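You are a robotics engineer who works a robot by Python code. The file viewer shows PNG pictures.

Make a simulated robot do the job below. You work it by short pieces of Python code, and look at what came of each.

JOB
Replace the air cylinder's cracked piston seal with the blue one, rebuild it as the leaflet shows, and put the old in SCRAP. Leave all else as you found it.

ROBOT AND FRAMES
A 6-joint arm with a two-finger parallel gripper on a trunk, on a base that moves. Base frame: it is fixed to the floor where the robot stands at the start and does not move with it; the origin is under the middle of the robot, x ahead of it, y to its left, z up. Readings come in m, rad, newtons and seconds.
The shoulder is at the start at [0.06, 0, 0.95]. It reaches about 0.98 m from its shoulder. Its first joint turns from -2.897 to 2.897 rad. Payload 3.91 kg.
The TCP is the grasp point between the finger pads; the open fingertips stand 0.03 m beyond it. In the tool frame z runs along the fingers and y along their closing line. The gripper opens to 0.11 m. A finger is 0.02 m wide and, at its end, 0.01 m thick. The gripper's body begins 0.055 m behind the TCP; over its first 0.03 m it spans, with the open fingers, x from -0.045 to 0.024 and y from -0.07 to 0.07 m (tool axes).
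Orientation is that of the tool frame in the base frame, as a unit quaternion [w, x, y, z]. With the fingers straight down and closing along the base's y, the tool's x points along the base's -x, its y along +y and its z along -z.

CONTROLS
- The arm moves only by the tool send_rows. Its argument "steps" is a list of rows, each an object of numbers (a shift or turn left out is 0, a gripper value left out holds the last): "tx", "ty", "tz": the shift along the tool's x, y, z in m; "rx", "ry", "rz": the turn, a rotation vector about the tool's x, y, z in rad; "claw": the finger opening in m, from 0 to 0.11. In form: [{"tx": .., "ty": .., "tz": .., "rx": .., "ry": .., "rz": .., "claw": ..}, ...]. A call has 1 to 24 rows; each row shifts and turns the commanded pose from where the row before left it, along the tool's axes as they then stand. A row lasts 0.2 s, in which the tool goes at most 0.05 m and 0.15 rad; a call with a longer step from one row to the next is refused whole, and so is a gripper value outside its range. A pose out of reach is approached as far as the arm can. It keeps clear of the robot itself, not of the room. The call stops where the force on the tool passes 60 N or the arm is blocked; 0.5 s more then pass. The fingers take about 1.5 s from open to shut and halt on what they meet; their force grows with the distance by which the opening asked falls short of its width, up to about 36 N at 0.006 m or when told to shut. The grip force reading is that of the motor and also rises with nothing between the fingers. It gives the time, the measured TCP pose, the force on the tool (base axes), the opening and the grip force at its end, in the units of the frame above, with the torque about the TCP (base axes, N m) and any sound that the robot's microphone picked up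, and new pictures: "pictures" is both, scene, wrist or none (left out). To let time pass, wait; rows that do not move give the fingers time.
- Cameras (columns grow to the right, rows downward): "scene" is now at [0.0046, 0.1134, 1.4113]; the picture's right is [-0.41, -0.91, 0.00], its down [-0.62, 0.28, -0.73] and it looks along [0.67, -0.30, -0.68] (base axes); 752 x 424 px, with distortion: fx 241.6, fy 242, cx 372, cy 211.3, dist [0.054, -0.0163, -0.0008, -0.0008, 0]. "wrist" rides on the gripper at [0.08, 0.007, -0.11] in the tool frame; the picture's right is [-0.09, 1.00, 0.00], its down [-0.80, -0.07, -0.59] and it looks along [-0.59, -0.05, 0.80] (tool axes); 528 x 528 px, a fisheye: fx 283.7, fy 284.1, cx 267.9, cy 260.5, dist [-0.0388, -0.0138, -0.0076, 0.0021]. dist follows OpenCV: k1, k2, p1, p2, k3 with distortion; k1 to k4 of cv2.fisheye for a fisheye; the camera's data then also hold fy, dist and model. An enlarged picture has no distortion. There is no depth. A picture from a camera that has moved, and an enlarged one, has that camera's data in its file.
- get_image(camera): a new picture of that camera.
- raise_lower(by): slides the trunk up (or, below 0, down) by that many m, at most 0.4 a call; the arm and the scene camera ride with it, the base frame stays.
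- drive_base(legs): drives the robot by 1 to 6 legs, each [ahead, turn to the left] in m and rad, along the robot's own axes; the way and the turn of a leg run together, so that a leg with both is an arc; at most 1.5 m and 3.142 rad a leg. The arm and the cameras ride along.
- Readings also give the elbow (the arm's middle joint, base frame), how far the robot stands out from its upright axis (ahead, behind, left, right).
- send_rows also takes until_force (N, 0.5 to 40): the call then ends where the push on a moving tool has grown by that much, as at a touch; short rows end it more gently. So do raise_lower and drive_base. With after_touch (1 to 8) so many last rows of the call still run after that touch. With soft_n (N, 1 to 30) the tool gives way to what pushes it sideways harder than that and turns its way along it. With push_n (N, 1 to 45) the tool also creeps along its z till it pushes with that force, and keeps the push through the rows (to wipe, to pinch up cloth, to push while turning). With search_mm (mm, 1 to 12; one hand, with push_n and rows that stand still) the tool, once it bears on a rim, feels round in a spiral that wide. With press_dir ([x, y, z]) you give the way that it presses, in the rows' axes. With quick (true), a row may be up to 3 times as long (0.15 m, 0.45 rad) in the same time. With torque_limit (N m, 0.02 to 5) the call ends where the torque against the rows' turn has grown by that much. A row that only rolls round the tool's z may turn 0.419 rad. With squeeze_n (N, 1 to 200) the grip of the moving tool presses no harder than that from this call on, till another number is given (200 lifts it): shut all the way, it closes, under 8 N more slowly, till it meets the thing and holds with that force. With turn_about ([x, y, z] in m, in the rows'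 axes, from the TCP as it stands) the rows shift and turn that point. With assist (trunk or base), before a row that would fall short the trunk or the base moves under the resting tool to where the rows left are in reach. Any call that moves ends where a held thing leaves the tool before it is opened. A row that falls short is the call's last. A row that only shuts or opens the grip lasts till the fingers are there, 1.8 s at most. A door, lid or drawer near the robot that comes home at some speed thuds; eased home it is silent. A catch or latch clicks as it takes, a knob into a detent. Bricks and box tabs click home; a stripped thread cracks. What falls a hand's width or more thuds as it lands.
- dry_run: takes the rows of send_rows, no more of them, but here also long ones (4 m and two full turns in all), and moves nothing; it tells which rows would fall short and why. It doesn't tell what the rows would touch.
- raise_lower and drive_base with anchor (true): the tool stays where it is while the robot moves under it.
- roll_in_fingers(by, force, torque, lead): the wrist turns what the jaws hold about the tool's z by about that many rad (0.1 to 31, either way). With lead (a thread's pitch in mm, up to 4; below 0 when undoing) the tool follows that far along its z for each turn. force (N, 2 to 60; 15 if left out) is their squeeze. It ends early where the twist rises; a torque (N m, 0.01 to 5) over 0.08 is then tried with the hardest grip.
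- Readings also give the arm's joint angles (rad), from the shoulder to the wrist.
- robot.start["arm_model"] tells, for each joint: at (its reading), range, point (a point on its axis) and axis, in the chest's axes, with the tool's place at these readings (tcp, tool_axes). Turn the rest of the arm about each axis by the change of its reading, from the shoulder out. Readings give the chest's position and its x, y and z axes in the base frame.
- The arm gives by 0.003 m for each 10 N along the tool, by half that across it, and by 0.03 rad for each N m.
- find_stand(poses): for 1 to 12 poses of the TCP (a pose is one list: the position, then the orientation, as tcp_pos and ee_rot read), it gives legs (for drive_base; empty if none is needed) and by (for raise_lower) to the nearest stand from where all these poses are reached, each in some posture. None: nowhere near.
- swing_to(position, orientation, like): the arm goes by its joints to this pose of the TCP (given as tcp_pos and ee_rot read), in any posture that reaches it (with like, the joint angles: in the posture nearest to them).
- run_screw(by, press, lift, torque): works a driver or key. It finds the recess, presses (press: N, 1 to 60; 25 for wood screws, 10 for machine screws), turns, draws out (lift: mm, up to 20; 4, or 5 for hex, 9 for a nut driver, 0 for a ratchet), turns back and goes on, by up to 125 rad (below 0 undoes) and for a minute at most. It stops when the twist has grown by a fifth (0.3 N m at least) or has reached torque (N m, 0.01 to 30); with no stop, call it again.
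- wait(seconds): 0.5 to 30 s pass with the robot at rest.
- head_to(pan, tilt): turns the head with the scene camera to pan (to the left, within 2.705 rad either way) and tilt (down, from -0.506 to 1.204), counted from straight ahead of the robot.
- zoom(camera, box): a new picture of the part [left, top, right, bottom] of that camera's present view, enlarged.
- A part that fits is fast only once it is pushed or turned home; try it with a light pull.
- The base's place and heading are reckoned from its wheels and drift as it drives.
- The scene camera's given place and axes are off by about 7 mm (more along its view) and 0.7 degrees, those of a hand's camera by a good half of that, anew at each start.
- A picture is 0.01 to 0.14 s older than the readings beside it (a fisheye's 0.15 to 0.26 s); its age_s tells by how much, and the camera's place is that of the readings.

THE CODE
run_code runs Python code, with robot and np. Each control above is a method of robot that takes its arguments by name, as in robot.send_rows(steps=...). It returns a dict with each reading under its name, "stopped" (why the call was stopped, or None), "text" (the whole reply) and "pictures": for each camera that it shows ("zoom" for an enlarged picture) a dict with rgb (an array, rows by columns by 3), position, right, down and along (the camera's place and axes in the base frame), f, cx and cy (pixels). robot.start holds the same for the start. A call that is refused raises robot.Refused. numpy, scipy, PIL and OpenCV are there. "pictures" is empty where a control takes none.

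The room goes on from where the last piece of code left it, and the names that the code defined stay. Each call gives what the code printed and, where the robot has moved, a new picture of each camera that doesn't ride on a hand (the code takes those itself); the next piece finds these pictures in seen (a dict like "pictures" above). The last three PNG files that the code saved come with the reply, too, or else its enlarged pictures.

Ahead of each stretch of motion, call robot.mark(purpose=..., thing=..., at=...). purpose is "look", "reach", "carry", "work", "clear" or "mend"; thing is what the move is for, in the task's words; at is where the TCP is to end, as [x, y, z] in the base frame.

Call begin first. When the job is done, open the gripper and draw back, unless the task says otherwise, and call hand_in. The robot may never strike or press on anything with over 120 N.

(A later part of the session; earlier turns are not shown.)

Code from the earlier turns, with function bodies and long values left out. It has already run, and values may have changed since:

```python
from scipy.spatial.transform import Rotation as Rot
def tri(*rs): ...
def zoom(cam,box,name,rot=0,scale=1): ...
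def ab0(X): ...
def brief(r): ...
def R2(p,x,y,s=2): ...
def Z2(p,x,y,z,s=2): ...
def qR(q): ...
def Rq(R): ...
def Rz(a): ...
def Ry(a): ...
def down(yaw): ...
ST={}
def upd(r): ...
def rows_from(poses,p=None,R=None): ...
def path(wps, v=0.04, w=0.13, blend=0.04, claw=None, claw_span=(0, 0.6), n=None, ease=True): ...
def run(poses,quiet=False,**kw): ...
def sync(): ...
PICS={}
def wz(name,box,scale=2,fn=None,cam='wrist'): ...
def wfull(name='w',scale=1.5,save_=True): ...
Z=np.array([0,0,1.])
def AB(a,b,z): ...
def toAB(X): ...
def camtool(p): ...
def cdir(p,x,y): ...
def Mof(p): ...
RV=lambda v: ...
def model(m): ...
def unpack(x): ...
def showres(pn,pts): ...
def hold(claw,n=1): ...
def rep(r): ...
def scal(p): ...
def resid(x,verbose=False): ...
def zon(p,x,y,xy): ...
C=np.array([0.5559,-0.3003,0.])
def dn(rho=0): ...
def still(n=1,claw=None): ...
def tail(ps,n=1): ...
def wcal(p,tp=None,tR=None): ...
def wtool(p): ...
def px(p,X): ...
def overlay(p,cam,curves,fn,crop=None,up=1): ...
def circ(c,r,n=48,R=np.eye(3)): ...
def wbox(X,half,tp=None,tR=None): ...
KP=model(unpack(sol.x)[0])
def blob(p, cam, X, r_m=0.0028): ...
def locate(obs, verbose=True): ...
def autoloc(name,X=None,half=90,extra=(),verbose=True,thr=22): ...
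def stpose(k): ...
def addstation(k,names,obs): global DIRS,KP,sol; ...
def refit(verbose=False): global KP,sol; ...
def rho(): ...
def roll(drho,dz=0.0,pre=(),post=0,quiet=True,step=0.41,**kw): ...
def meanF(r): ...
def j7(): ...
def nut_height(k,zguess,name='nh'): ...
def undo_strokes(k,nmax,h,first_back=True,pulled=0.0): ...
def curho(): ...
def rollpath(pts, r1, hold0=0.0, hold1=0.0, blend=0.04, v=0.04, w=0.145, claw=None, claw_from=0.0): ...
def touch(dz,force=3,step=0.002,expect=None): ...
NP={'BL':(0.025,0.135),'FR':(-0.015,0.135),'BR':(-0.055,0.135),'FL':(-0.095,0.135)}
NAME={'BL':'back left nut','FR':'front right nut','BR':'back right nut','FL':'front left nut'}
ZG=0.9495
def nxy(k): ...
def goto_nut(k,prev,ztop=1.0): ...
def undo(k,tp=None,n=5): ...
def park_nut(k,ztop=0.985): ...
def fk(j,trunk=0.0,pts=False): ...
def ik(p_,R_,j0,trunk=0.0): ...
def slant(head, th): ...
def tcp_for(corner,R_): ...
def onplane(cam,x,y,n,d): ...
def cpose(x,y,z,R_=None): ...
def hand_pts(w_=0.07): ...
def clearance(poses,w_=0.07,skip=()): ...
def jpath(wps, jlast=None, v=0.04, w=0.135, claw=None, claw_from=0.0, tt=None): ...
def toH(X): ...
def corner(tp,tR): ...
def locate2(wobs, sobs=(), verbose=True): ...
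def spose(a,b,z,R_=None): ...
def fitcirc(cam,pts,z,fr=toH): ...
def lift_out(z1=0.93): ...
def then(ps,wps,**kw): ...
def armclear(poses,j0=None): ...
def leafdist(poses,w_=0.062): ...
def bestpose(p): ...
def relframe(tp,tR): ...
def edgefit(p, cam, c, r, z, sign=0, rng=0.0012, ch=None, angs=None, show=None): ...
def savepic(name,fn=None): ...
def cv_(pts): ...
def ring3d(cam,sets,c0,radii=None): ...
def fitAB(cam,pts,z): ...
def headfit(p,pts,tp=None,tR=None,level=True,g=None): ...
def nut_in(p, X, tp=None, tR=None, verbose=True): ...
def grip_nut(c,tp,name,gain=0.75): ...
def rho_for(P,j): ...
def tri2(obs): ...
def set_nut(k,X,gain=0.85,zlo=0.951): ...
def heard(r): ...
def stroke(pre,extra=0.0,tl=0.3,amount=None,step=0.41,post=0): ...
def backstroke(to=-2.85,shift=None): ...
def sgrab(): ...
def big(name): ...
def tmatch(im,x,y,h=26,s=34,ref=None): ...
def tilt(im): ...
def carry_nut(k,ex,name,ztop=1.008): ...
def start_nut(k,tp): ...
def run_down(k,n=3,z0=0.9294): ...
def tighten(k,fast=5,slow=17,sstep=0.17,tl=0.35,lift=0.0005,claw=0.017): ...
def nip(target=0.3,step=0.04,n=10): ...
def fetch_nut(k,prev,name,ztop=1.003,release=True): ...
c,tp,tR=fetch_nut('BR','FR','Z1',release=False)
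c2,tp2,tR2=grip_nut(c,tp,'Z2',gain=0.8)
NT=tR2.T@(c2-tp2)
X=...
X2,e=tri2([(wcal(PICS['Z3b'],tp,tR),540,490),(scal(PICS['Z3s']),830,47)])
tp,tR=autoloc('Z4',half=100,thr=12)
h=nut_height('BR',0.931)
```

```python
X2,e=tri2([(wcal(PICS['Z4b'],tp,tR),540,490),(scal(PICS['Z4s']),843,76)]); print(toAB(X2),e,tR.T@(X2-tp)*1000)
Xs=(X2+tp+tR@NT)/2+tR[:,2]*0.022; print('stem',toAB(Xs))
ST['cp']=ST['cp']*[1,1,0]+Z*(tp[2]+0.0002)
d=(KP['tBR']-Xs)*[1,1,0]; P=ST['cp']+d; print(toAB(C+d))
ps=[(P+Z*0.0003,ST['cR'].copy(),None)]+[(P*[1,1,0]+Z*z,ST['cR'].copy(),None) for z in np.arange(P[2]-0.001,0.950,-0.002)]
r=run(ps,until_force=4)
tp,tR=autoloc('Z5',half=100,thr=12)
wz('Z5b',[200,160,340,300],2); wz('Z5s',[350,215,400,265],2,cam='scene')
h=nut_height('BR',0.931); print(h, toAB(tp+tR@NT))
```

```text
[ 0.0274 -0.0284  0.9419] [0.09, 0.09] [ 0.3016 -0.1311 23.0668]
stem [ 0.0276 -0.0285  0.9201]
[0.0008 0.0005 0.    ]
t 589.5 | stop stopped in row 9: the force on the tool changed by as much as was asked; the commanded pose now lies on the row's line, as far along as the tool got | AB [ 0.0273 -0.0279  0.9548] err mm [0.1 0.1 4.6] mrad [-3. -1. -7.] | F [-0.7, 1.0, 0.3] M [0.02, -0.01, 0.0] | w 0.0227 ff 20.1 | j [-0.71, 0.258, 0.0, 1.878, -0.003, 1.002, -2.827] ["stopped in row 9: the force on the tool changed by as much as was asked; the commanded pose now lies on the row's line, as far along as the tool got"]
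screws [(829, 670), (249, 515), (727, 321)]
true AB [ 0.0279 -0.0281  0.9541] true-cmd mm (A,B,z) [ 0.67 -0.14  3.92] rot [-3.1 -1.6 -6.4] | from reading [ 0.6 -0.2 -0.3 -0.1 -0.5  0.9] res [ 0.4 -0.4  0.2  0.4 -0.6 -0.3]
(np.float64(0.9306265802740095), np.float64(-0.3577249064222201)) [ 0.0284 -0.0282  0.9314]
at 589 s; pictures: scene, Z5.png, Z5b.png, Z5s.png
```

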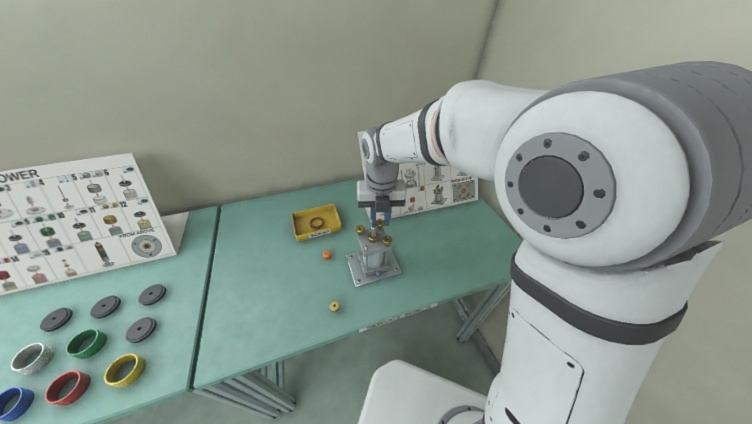

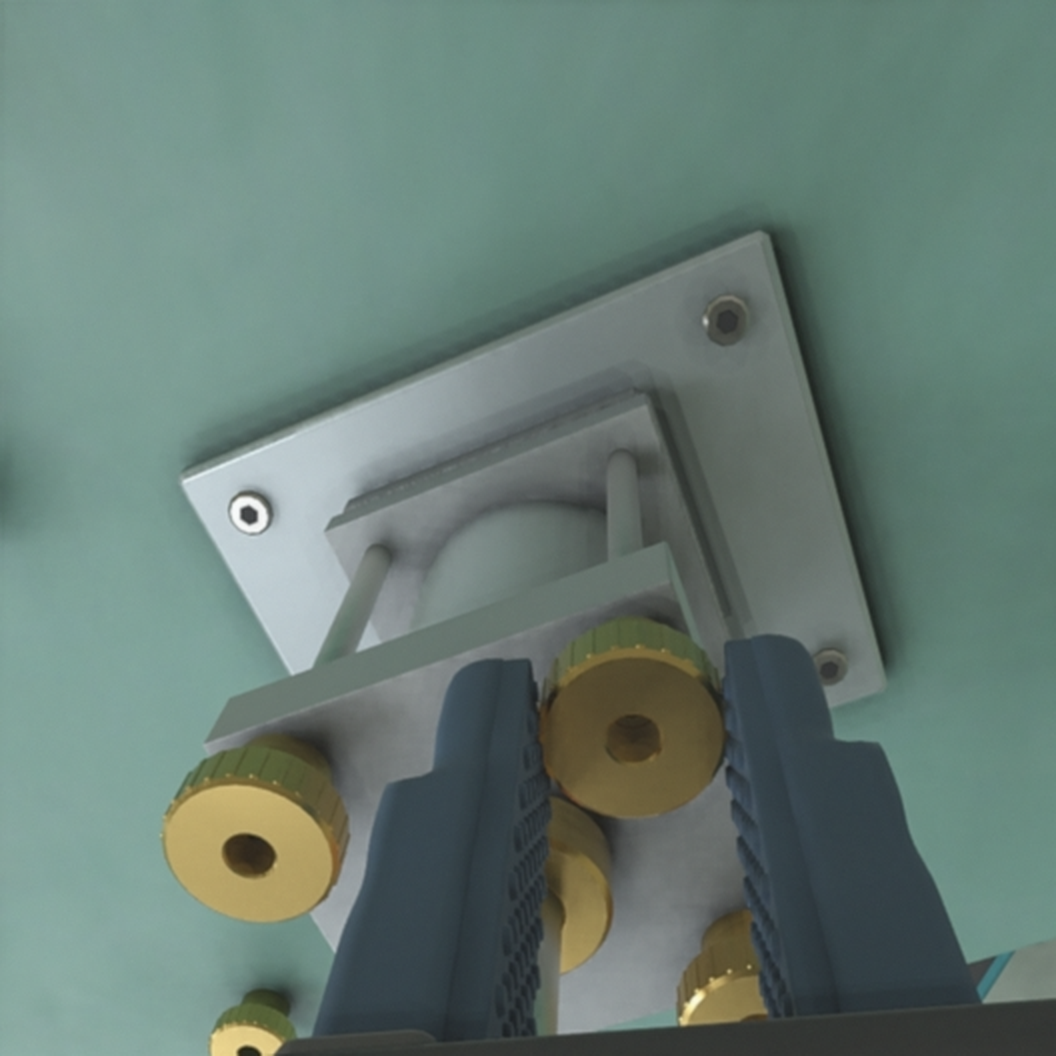

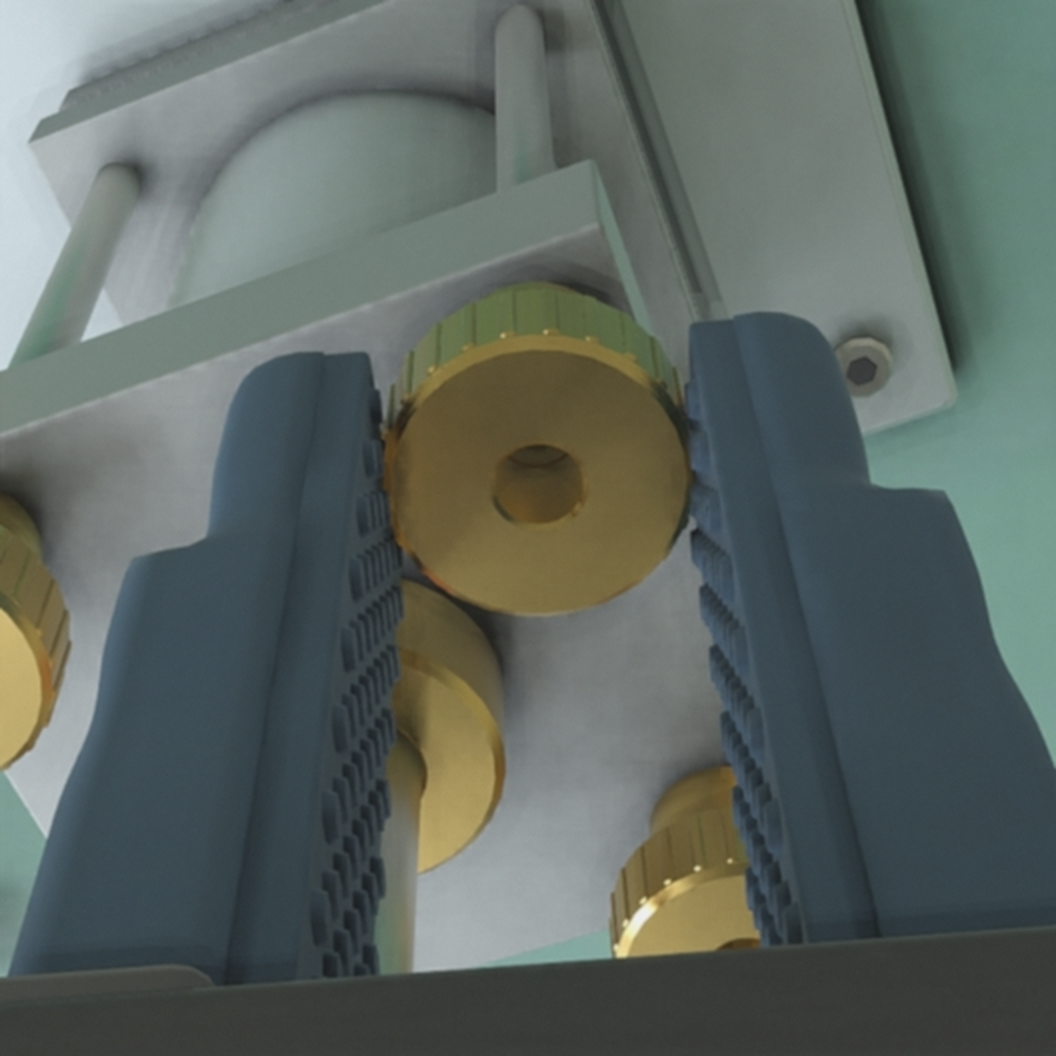

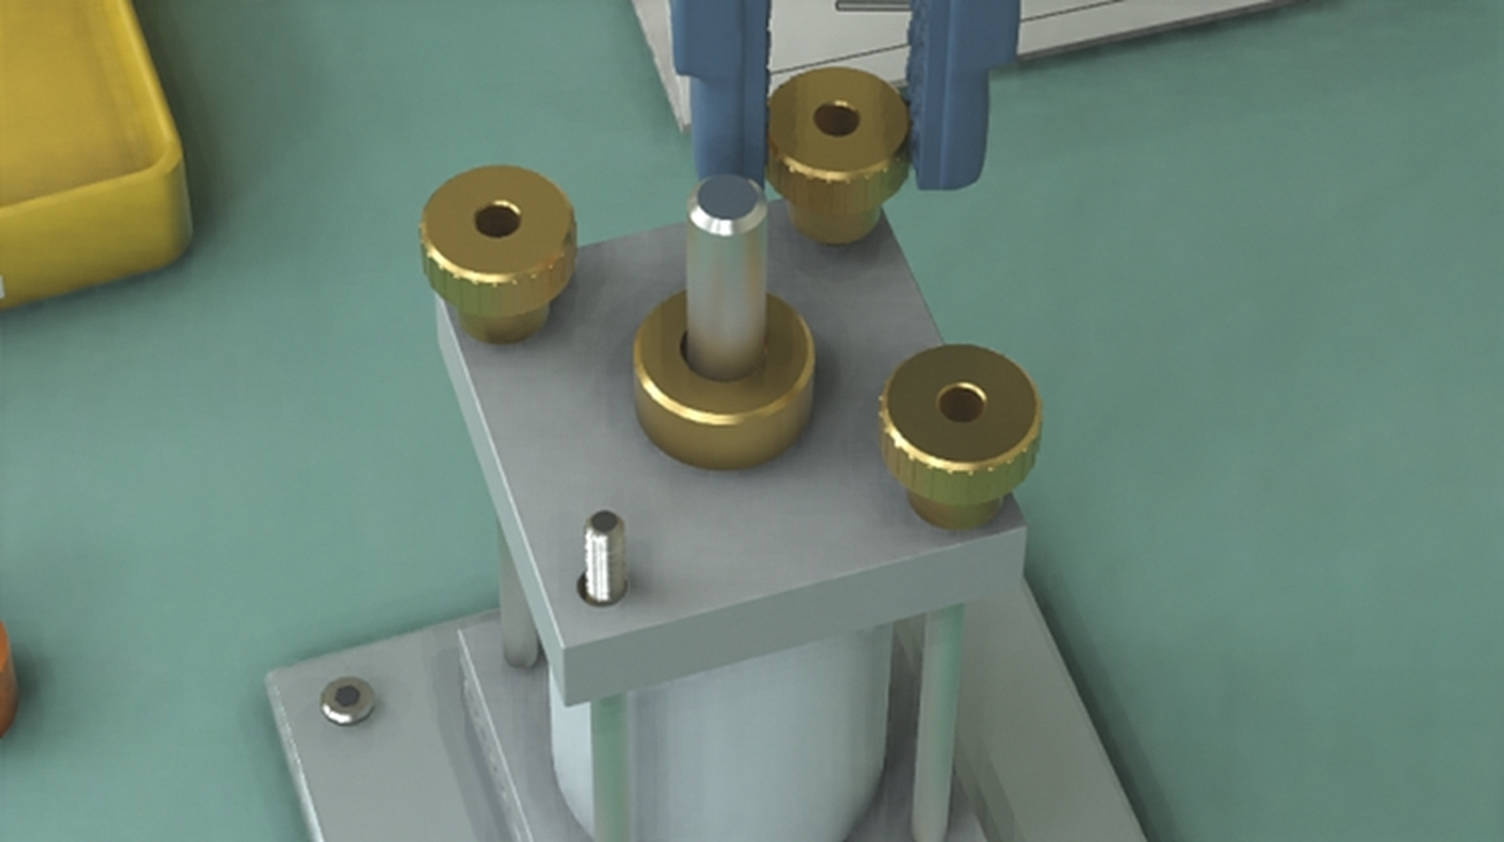

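```python
def do_nut(k,tp,h0):
    r=start_nut(k,tp)
    if r['stopped']: return
    r=run_down(k,z0=h0-0.0009)
    if r['stopped'] or j7()<2.5: return
    r=backstroke()
    h=nut_height(k,h0-0.0036); print(' height %.4f'%h[0],round(h[1],1),'w',r['width'])
    r=tighten(k,fast=6,slow=16,sstep=0.15,tl=0.3,lift=0.0003)
    if r['stopped']:
        r=roll(0.16,post=0,step=0.08); print(' nip',j7(),'M',r['moment'],heard(r))
    print(nut_height(k,0.9263))
do_nut('BR',tp,h[0])
wz('Z6s',[350,215,400,265],2,cam='scene')
```

```text
t 592.8 stop None z cmd 0.9523 AB [ 0.0278 -0.0275  0.954 ] F [3.9 1.4 1.8] M [0.01, -0.07, 0.04] w 0.0227 ff 19.7 j7 2.836 []
 height 0.9296 -0.3 w 0.0299
t 601.0 stop None z cmd 0.9523 AB [ 0.0265 -0.028   0.9538] F [ 2.4 -1.8  3. ] M [0.02, 0.0, 0.01] w 0.0228 ff 18.9 j7 2.855 []
 height 0.9288 -0.3 w 0.0295
t 608.3 stop None z cmd 0.9514 AB [ 0.0264 -0.027   0.9517] F [ 5.7 -1.7  3. ] M [0.05, -0.14, 0.01] w 0.0229 ff 19.8 j7 2.85 []
 height 0.9279 -0.2 w 0.0298
t 616.5 stop None z cmd 0.9505 AB [ 0.0273 -0.0271  0.95  ] F [ 2.5 -1.8 -0.2] M [0.0, -0.03, 0.02] w 0.0229 ff 20.7 j7 2.862 []
 height 0.9269 -0.7 w 0.0301
turned 3.07
t 624.3 | stop stopped in row 13: the torque grew by the amount asked; the commanded pose is now the measured one | AB [ 0.0282 -0.0277  0.9497] err mm [-0.   0.3 -0.6] mrad [-1. -4. -3.] | F [-0.5, -0.9, 1.2] M [-0.05, -0.04, -0.21] | w 0.0224 ff 34.4 | j [-0.71, 0.265, 0.0, 1.887, 0.0, 0.986, 0.215] ['stopped in row 13: the torque grew by the amount asked; the commanded pose is now the measured one']
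 nip 0.358 M [-0.02, -0.01, 0.3] []
(np.float64(0.9264826563192301), np.float64(-0.48558632785506006))
at 625 s; pictures: scene, Z6s.png
```

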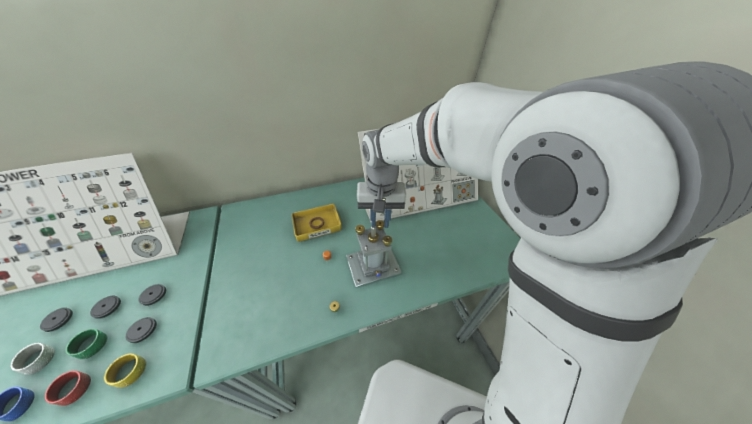

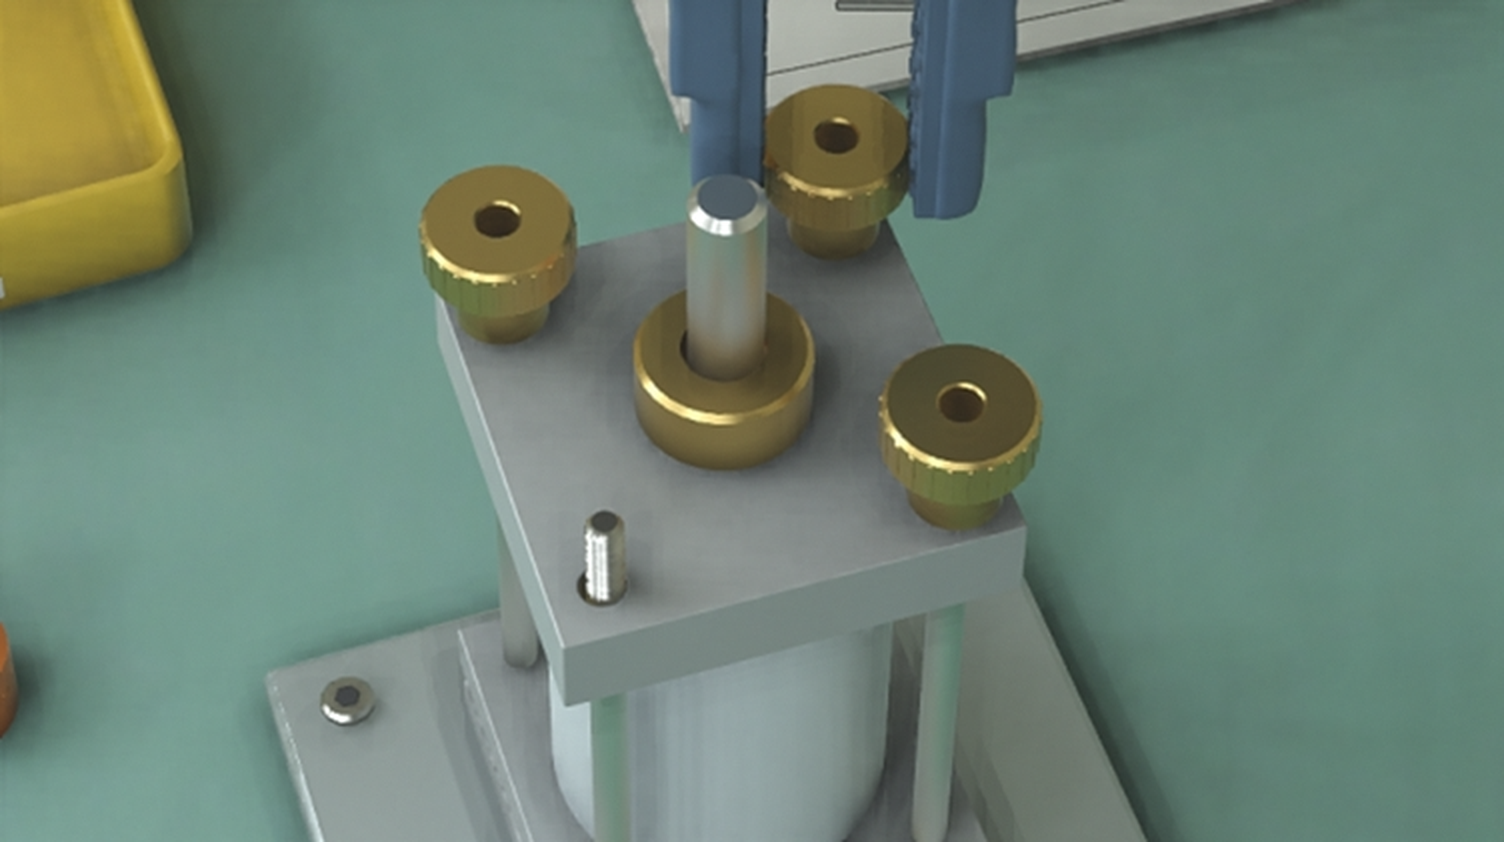

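```python
c,tp,tR=fetch_nut('FL','BR','AA1')
```

```text
12 {'rod': (0.0171, 3), 'tieBL': (0.0287, 0), 'tieBR': (0.019, 0), 'nutBR': (0.0237, 11), 'nutFL': (0.0117, 11), 'table': (0.033, 11)} (0.0171, 1)
t 629.0 | stop None | AB [-0.0955  0.1363  0.8428] err mm [-0.   1.4  0.8] mrad [-6. -1.  2.] | F [-0.2, 0.2, 0.1] M [0.0, 0.0, -0.03] | w 0.034 ff 0.1 | j [-1.155, 0.274, 0.0, 2.239, -0.01, 0.625, 0.496] ['mean force: [0.17, -0.28, -0.04]']
blob [538.  402.6  74. ] centre [-0.0951  0.1355  0.802 ] rim [-0.095   0.1356  0.802 ] 0.00354 9e-05 outer [-0.0946  0.1354  0.8015] 0.01124 | hand [-0.0959  0.1357  0.8421] nut-hand (tool) mm [-0.74  0.11 40.15]
at 629 s; pictures: scene, AA1.png
```

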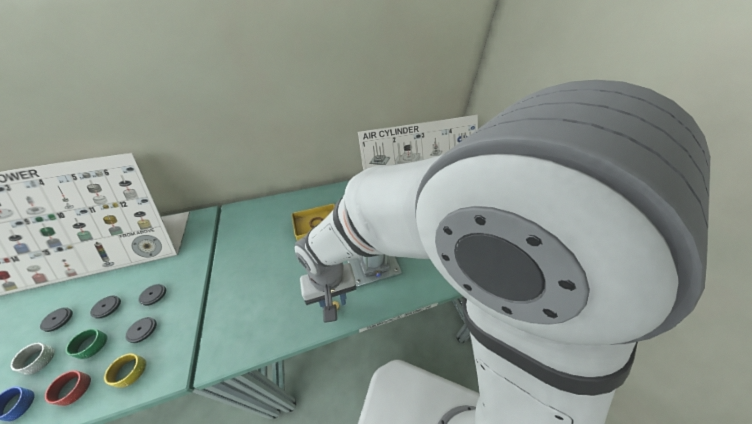

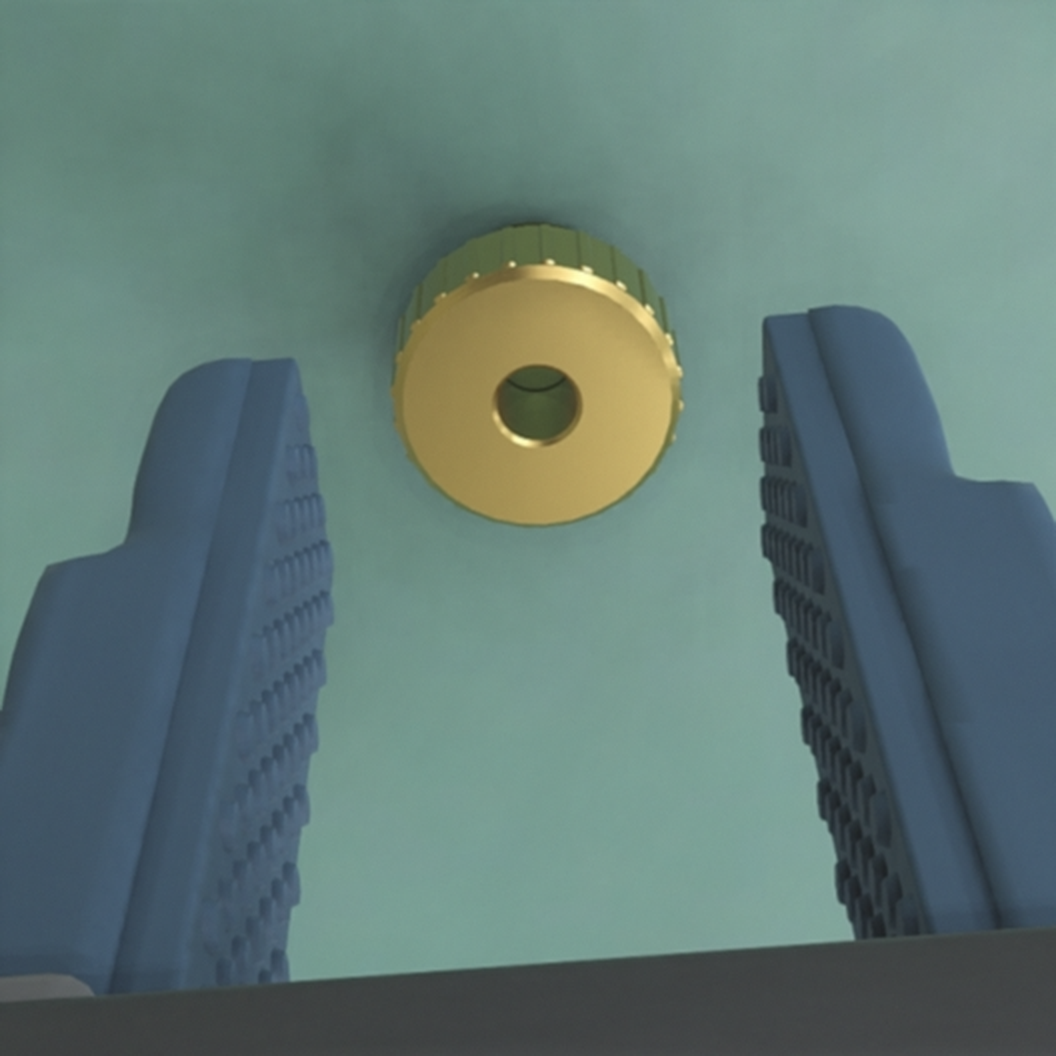

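```python
def carry_nut(k,ex,name,ztop=1.008):
    P=KP['t'+k]*[1,1,0]; rho=rho_for(P+Z*0.955,-2.84); P=P-dn(rho)[:,0]*ex
    robot.mark(purpose='carry',thing=NAME[k],at=list(P+Z*0.954))
    p0=ST['cp'].copy()
    ps=rollpath([p0*[1,1,0]+Z*ztop,P+Z*ztop,P+Z*0.975],rho,hold0=0.025,hold1=0.006,blend=[0.05,0.012],w=0.149)
    ps+=[(P+Z*z,ps[-1][1],None) for z in (0.972,0.970,0.9685)]
    cl=clearance(ps,0.023,skip=('barrel','head')); 
    dn_=min(np.hypot(max(np.hypot(*toAB(q[0])[:2])-0.018,0),max(q[0][2]-0.045-0.953,0)) for q in ps)
    print(len(ps),cl,'nut to rod',round(dn_,4))
    assert min(v[0] for kk,v in cl.items() if not kk.startswith('nut'))>0.005 and dn_>0.007
    r=run(tail(ps,2))
    if r['stopped']: return
    tp,tR=autoloc(name,half=100,thr=12)
    wz(name+'b',[200,160,340,300],2); wz(name+'s',[350,215,400,265],2,cam='scene')
    return tp,tR
c2,tp2,tR2=grip_nut(c,tp,'AA2',gain=0.7)
NT=tR2.T@(c2-tp2); print(NT,'true-cmd',toAB(tp2)-toAB(ST['cp']))
ST['cp']=ST['cp']+(tp2-ST['cp'])*0.5
if abs(NT[0])<0.0012 and ST['w']>0.022:
    tp,tR=carry_nut('FL',NT[0],'AA3',ztop=0.995)
    X=tp+tR@NT; print('nut',toAB(X),'rod',toAB(KP['tFL']))
```

```text
t 631.2 | stop None | AB [-0.0939  0.1364  0.8244] err mm [0.8 1.2 0.2] mrad [-1. -6.  2.] | F [0.1, -0.4, 1.1] M [0.01, -0.01, 0.01] | w 0.0229 ff 19.8 | j [-1.15, 0.314, 0.0, 2.25, -0.002, 0.572, 0.485] ['mean force: [-0.01, -0.15, 0.84]']
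blob [539.4 486.1  70. ] centre [-0.0942  0.1359  0.802 ] rim [-0.094   0.1358  0.802 ] 0.00376 3e-05 outer [-0.0938  0.1358  0.8015] 0.01134 | hand [-0.0936  0.1359  0.8249] nut-hand (tool) mm [ 0.49 -0.11 22.9 ]
[ 0.0005 -0.0001  0.0229] true-cmd [0.0006 0.001  0.0008]
27 {'rod': (0.0158, 26), 'tieFL': (0.0212, 26), 'tieFR': (0.0359, 26), 'nutBR': (0.0198, 0), 'nutFL': (0.0062, 0), 'table': (0.0288, 0)} nut to rod 0.022
t 637.6 | stop None | AB [-0.0289  0.0274  0.9683] err mm [-0.8 -0.5 -0.2] mrad [-4. -1. -0.] | F [-0.1, -0.5, -0.7] M [-0.02, -0.01, 0.02] | w 0.0229 ff 19.9 | j [-0.848, 0.131, 0.0, 2.011, -0.005, 1.0, -2.834] ['mean force: [0.05, -0.1, 0.04]']
screws [(326, 884), (246, 591), (656, 481)]
true AB [-0.0293  0.0277  0.9682] true-cmd mm (A,B,z) [-0.99 -0.52 -0.31] rot [-4.7 -0.1  0.3] | from reading [ 0.  -0.2 -0.1 -0.1  0.   0.7] res [ 0.3  0.2  0.3  0.3 -0.4 -0.5]
nut [-0.0288  0.0276  0.9453] rod [-0.0279  0.0281  0.9206]
at 638 s; pictures: scene, AA3.png, AA3b.png, AA3s.png
```

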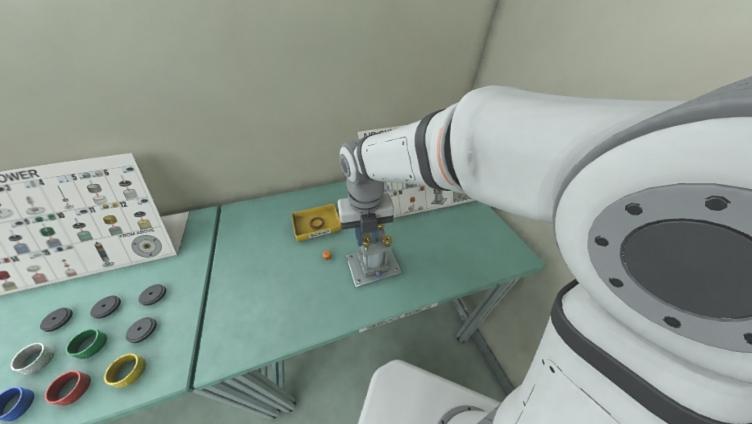

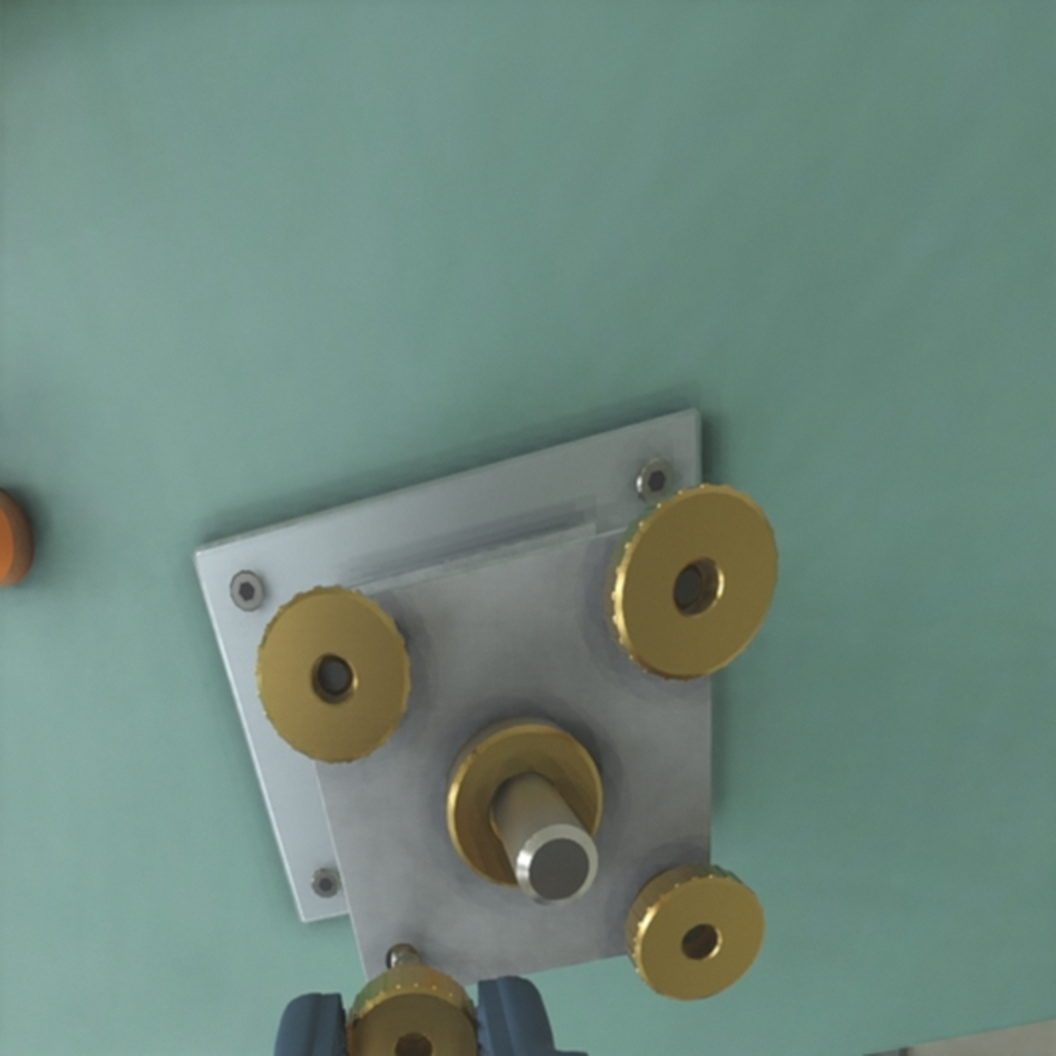

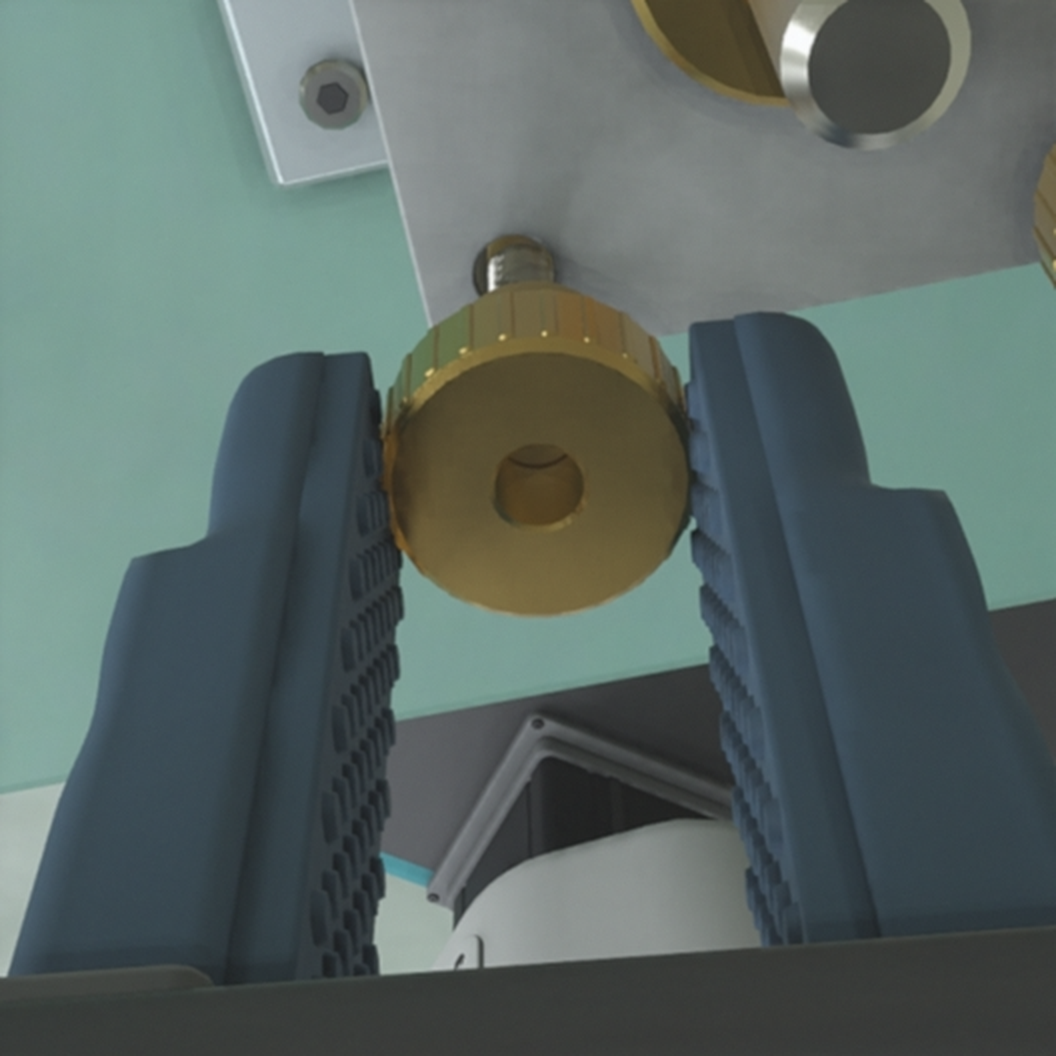

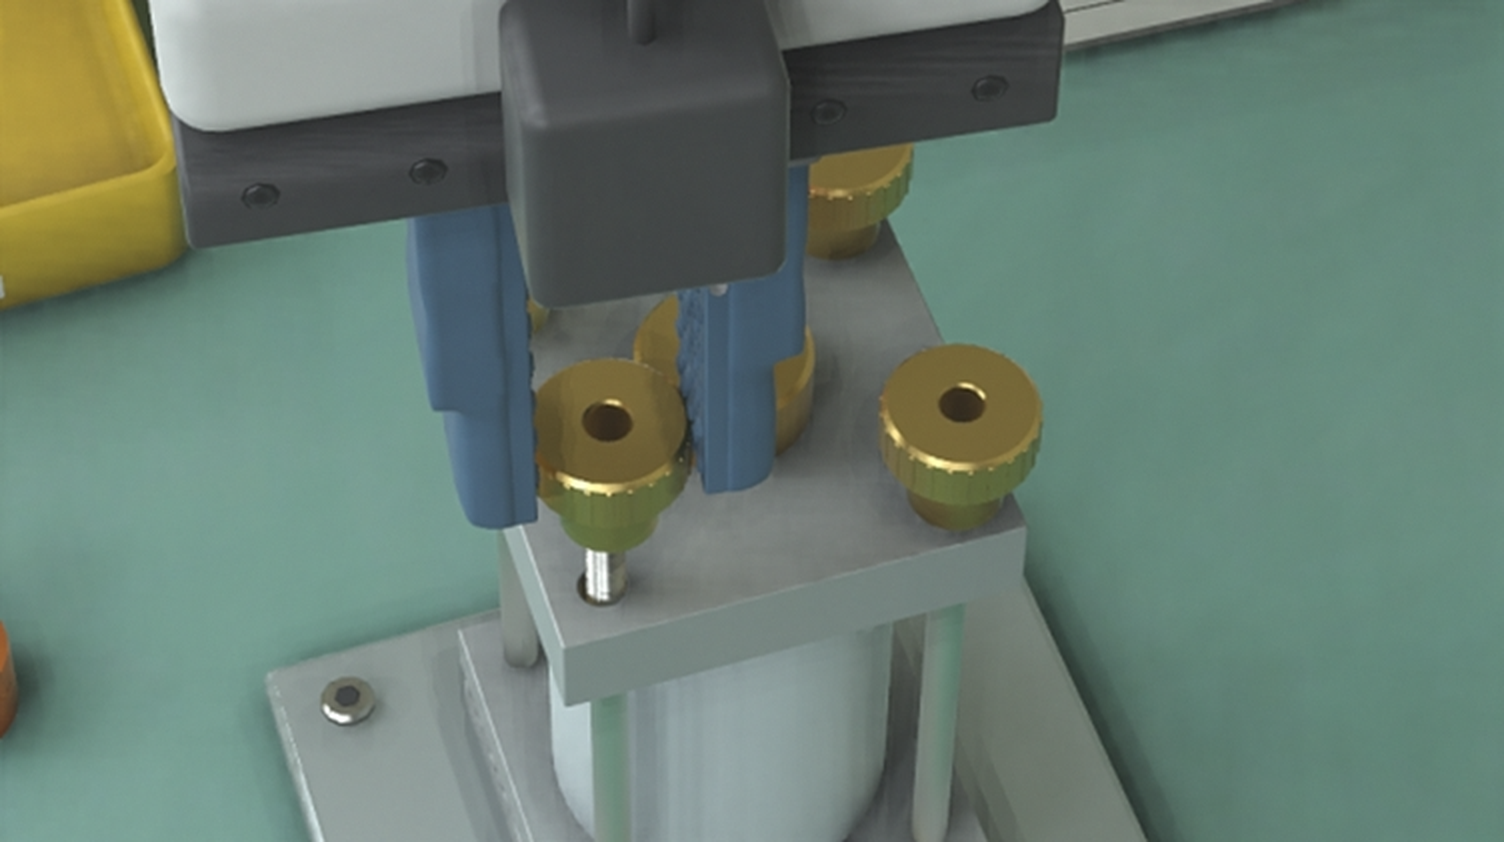

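```python
X2,e=tri2([(wcal(PICS['AA3b'],tp,tR),539,487),(scal(PICS['AA3s']),607,420)]); print(toAB(X2),e,tR.T@(X2-tp)*1000)
r=set_nut('FL',(X+X2)/2,gain=0.9,zlo=0.950)
tp,tR=autoloc('AA4',half=100,thr=12)
h=nut_height('FL',0.931); print(h, toAB(tp+tR@NT))
if 0.9296<h[0]<0.9312 and abs(tp[2]-0.9541)<0.0015:
    do_nut('FL',tp,h[0])
wz('AA6s',[350,215,400,265],2,cam='scene')
```

```text
[-0.0284  0.0275  0.9457] [0.05, 0.05] [ 0.8712 -0.029  22.4619]
t 639.9 | stop stopped in row 9: the force on the tool changed by as much as was asked; the commanded pose now lies on the row's line, as far along as the tool got | AB [-0.0291  0.0287  0.9537] err mm [-1.3  0.5  2.2] mrad [-4. -1. -0.] | F [0.3, 0.2, 0.2] M [-0.02, -0.03, -0.01] | w 0.0229 ff 19.9 | j [-0.85, 0.148, 0.0, 2.03, -0.005, 0.962, -2.833] ["stopped in row 9: the force on the tool changed by as much as was asked; the commanded pose now lies on the row's line, as far along as the tool got"]
screws [(314, 896), (231, 591), (663, 475)]
true AB [-0.0289  0.0282  0.954 ] true-cmd mm (A,B,z) [-1.24 -0.44  2.54] rot [-4.6 -1.3  0.3] | from reading [-0.1  0.3 -0.3  0.4  0.2  0.8] res [ 0.4  0.1  0.3  0.3 -0.7 -0.4]
(np.float64(0.930288609528352), np.float64(-0.1797955581395172)) [-0.0284  0.0282  0.9311]
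t 643.4 stop None z cmd 0.9522 AB [-0.0285  0.028   0.9539] F [-0.2  1.1  2.9] M [0.02, 0.03, 0.03] w 0.0229 ff 19.8 j7 2.848 []
 height 0.9294 -0.4 w 0.0299
t 651.5 stop None z cmd 0.9522 AB [-0.028   0.028   0.9531] F [-2.2 -2.4  3.5] M [-0.01, 0.05, 0.0] w 0.0229 ff 20.5 j7 2.861 []
 height 0.9284 0.1 w 0.0301
t 659.4 stop None z cmd 0.9513 AB [-0.0272  0.0274  0.9515] F [ 0.3 -1.2  0.1] M [0.1, 0.04, 0.02] w 0.0227 ff 20.1 j7 2.852 []
 height 0.9275 -0.1 w 0.0298
t 666.7 stop None z cmd 0.9504 AB [-0.0287  0.0292  0.949 ] F [-1.2  0.8 -0.1] M [-0.02, 0.02, 0.04] w 0.0227 ff 20.0 j7 2.855 []
 height 0.9266 -0.4 w 0.0298
turned 2.97
t 674.5 | stop stopped in row 12: the torque grew by the amount asked; the commanded pose is now the measured one | AB [-0.0279  0.0291  0.9487] err mm [ 0.3  1.  -1.5] mrad [-4. -1.  4.] | F [-0.1, 0.0, 0.4] M [0.05, -0.02, -0.12] | w 0.0224 ff 34.9 | j [-0.848, 0.159, 0.0, 2.035, -0.002, 0.948, 0.115] ['stopped in row 12: the torque grew by the amount asked; the commanded pose is now the measured one']
 nip 0.258 M [-0.02, 0.01, 0.38] []
(np.float64(0.9261888750862697), np.float64(-0.132301656375148))
at 675 s; pictures: scene, AA4.png, AA6s.png
```

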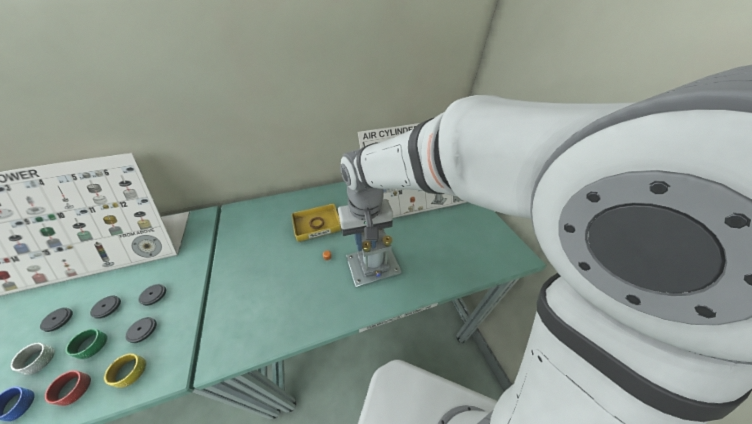

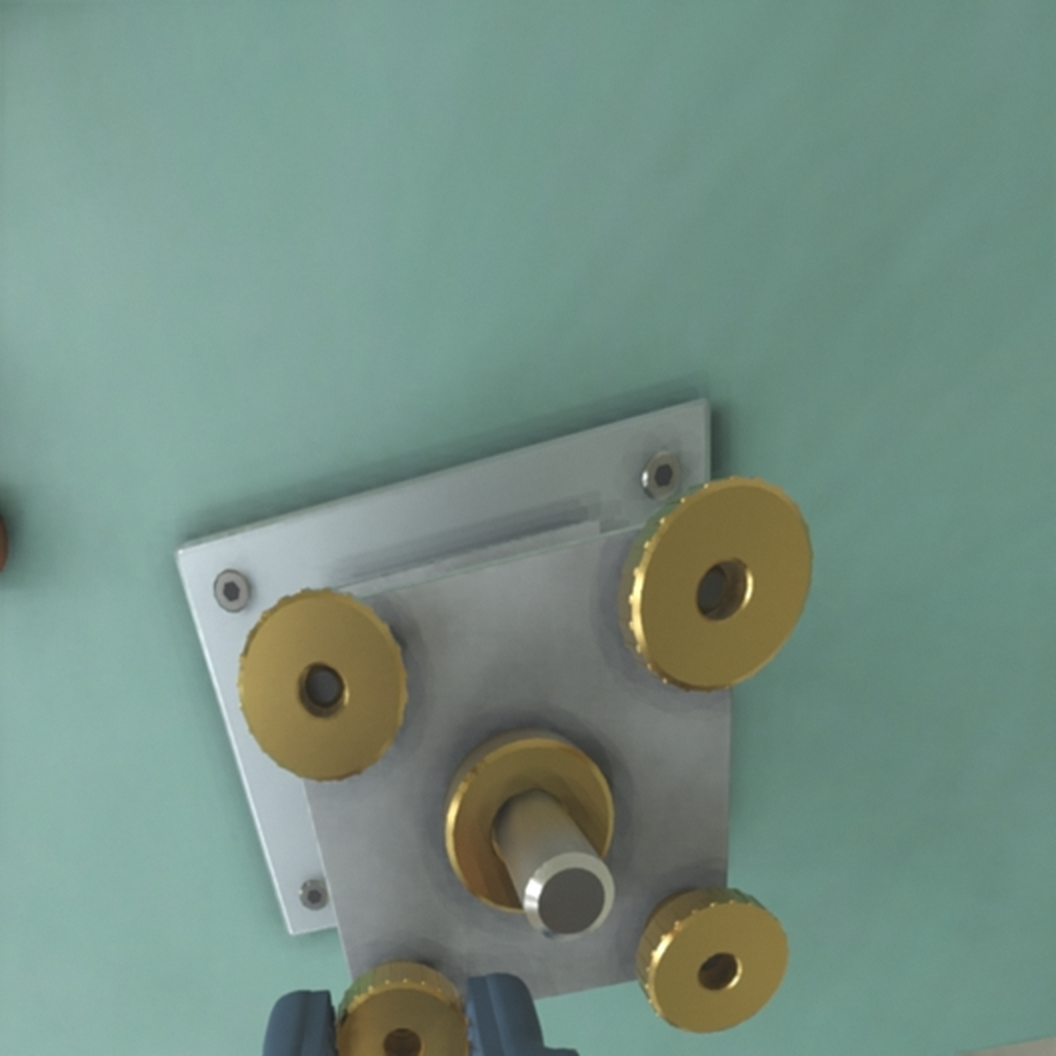

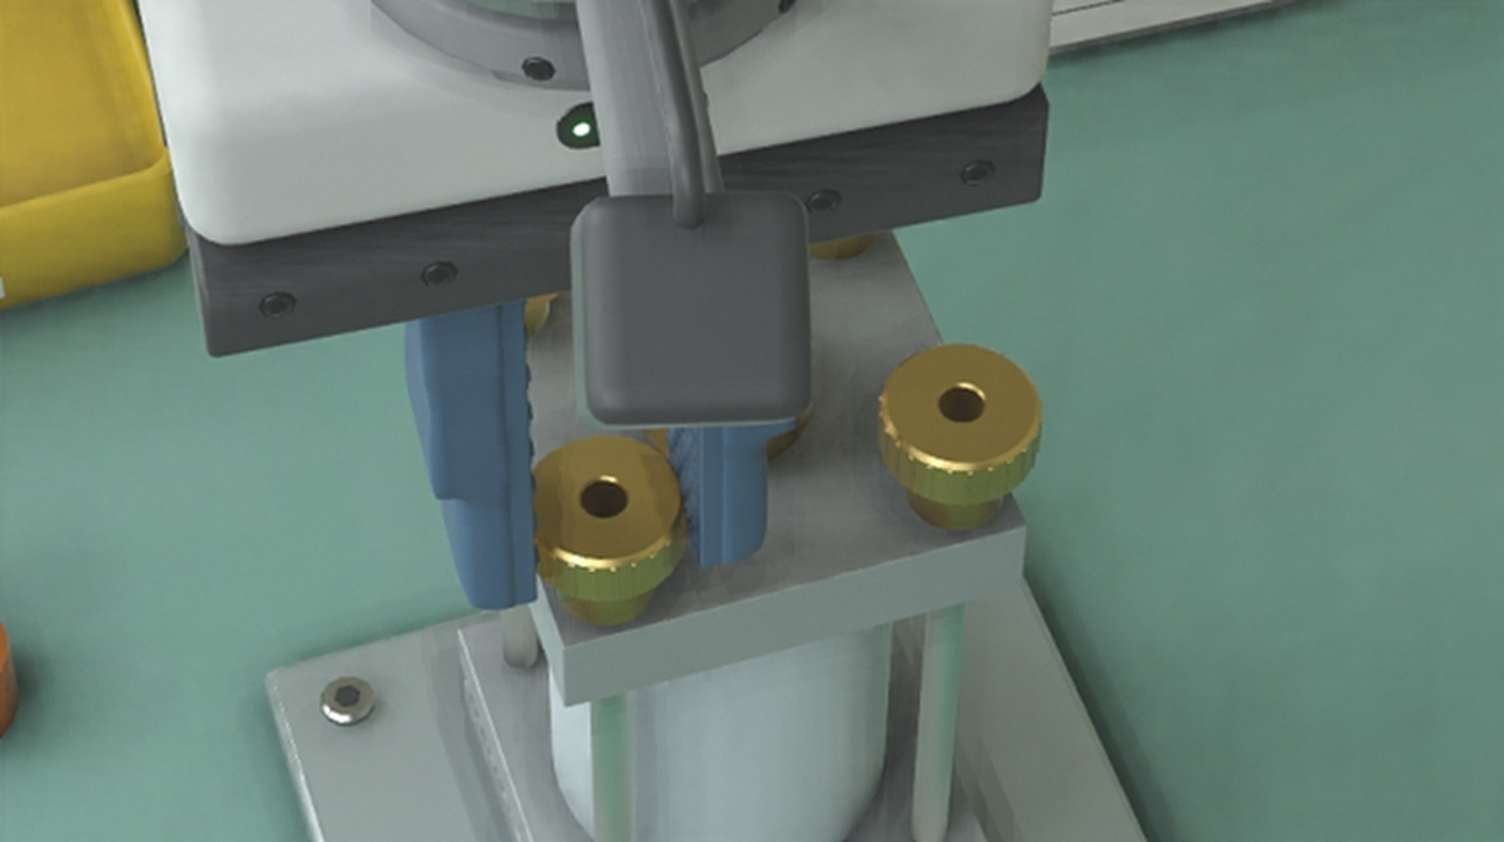

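```python
robot.mark(purpose='clear',thing=NAME['FL'],at=list(ST['cp']+Z*0.02))
r=run(hold(0.029,2),quiet=True); assert ST['w']>0.027
tp,tR=autoloc('AB0',half=100,thr=12)
ST['cp']=tp.copy(); ST['cR']=ST['cR']@Rz(Rot.from_matrix(ST['cR'].T@tR).as_rotvec()[2])
k='BL'; robot.mark(purpose='reach',thing=NAME[k],at=list(nxy(k)+Z*ZG))
p0=ST['cp'].copy(); P=KP['tBL']*[1,1,0]
ps=rollpath([p0*[1,1,0]+Z*0.97,AB(-0.012,0.046,0.972),AB(0.014,0.046,0.972),P+Z*0.97,P+Z*0.962],-0.2,hold0=0.02,hold1=0.01,blend=[0.006,0.01,0.01,0.004],v=0.016)
ps+=[(P+Z*z,ps[-1][1],None) for z in (0.958,0.954,0.951,0.9497)]
cl=clearance(ps,0.03,skip=('barrel','head')); print(len(ps),cl,curho()); print([np.round(toAB(q[0]),3).tolist() for q in ps])
assert cl['rod'][0]>0.003
r=run(tail(ps,2))
tp,tR=autoloc('AB1',half=100,thr=12); wz('AB1b',[200,160,340,300],2)
```

```text
screws [(795, 361), (274, 461)]
true AB [-0.0275  0.0284  0.9483] true-cmd mm (A,B,z) [ 0.38  0.24 -1.94] rot [-0.9  0.7 12.1] | from reading [-0.1 -0.3 -0.7 -0.2  0.   0.5] res [-0.9 -0.3  0.8  0.1]
13 {'rod': (0.0101, 2), 'tieFL': (0.0146, 0), 'tieFR': (0.0288, 0), 'tieBL': (0.0148, 12), 'tieBR': (0.027, 12)} 0.08553216521367969
[[-0.027, 0.028, 0.953], [-0.027, 0.028, 0.963], [-0.022, 0.035, 0.971], [-0.012, 0.044, 0.972], [0.001, 0.046, 0.972], [0.014, 0.044, 0.972], [0.023, 0.034, 0.971], [0.028, 0.028, 0.967], [0.028, 0.028, 0.962], [0.028, 0.028, 0.958], [0.028, 0.028, 0.954], [0.028, 0.028, 0.951], [0.028, 0.028, 0.95]]
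t 679.0 | stop None | AB [0.028  0.028  0.9495] err mm [-0.3 -0.  -0.2] mrad [-2.  2. -5.] | F [-0.3, 0.5, -0.9] M [0.01, 0.05, 0.02] | w 0.0289 ff 0.1 | j [-0.827, 0.281, 0.0, 1.864, -0.002, 0.998, -0.035] ['mean force: [0.12, -0.21, 0.13]']
screws [(824, 543), (366, 484), (769, 873)]
true AB [0.0284 0.0281 0.9492] true-cmd mm (A,B,z) [ 0.11 -0.01 -0.48] rot [-1.5  2.1 -4. ] | from reading [-0.  -0.1 -0.3 -0.1 -0.   0.7] res [-0.3 -0.4  0.1  0.5  0.2 -0.2]
at 679 s; pictures: scene, AB0.png, AB1.png, AB1b.png
```

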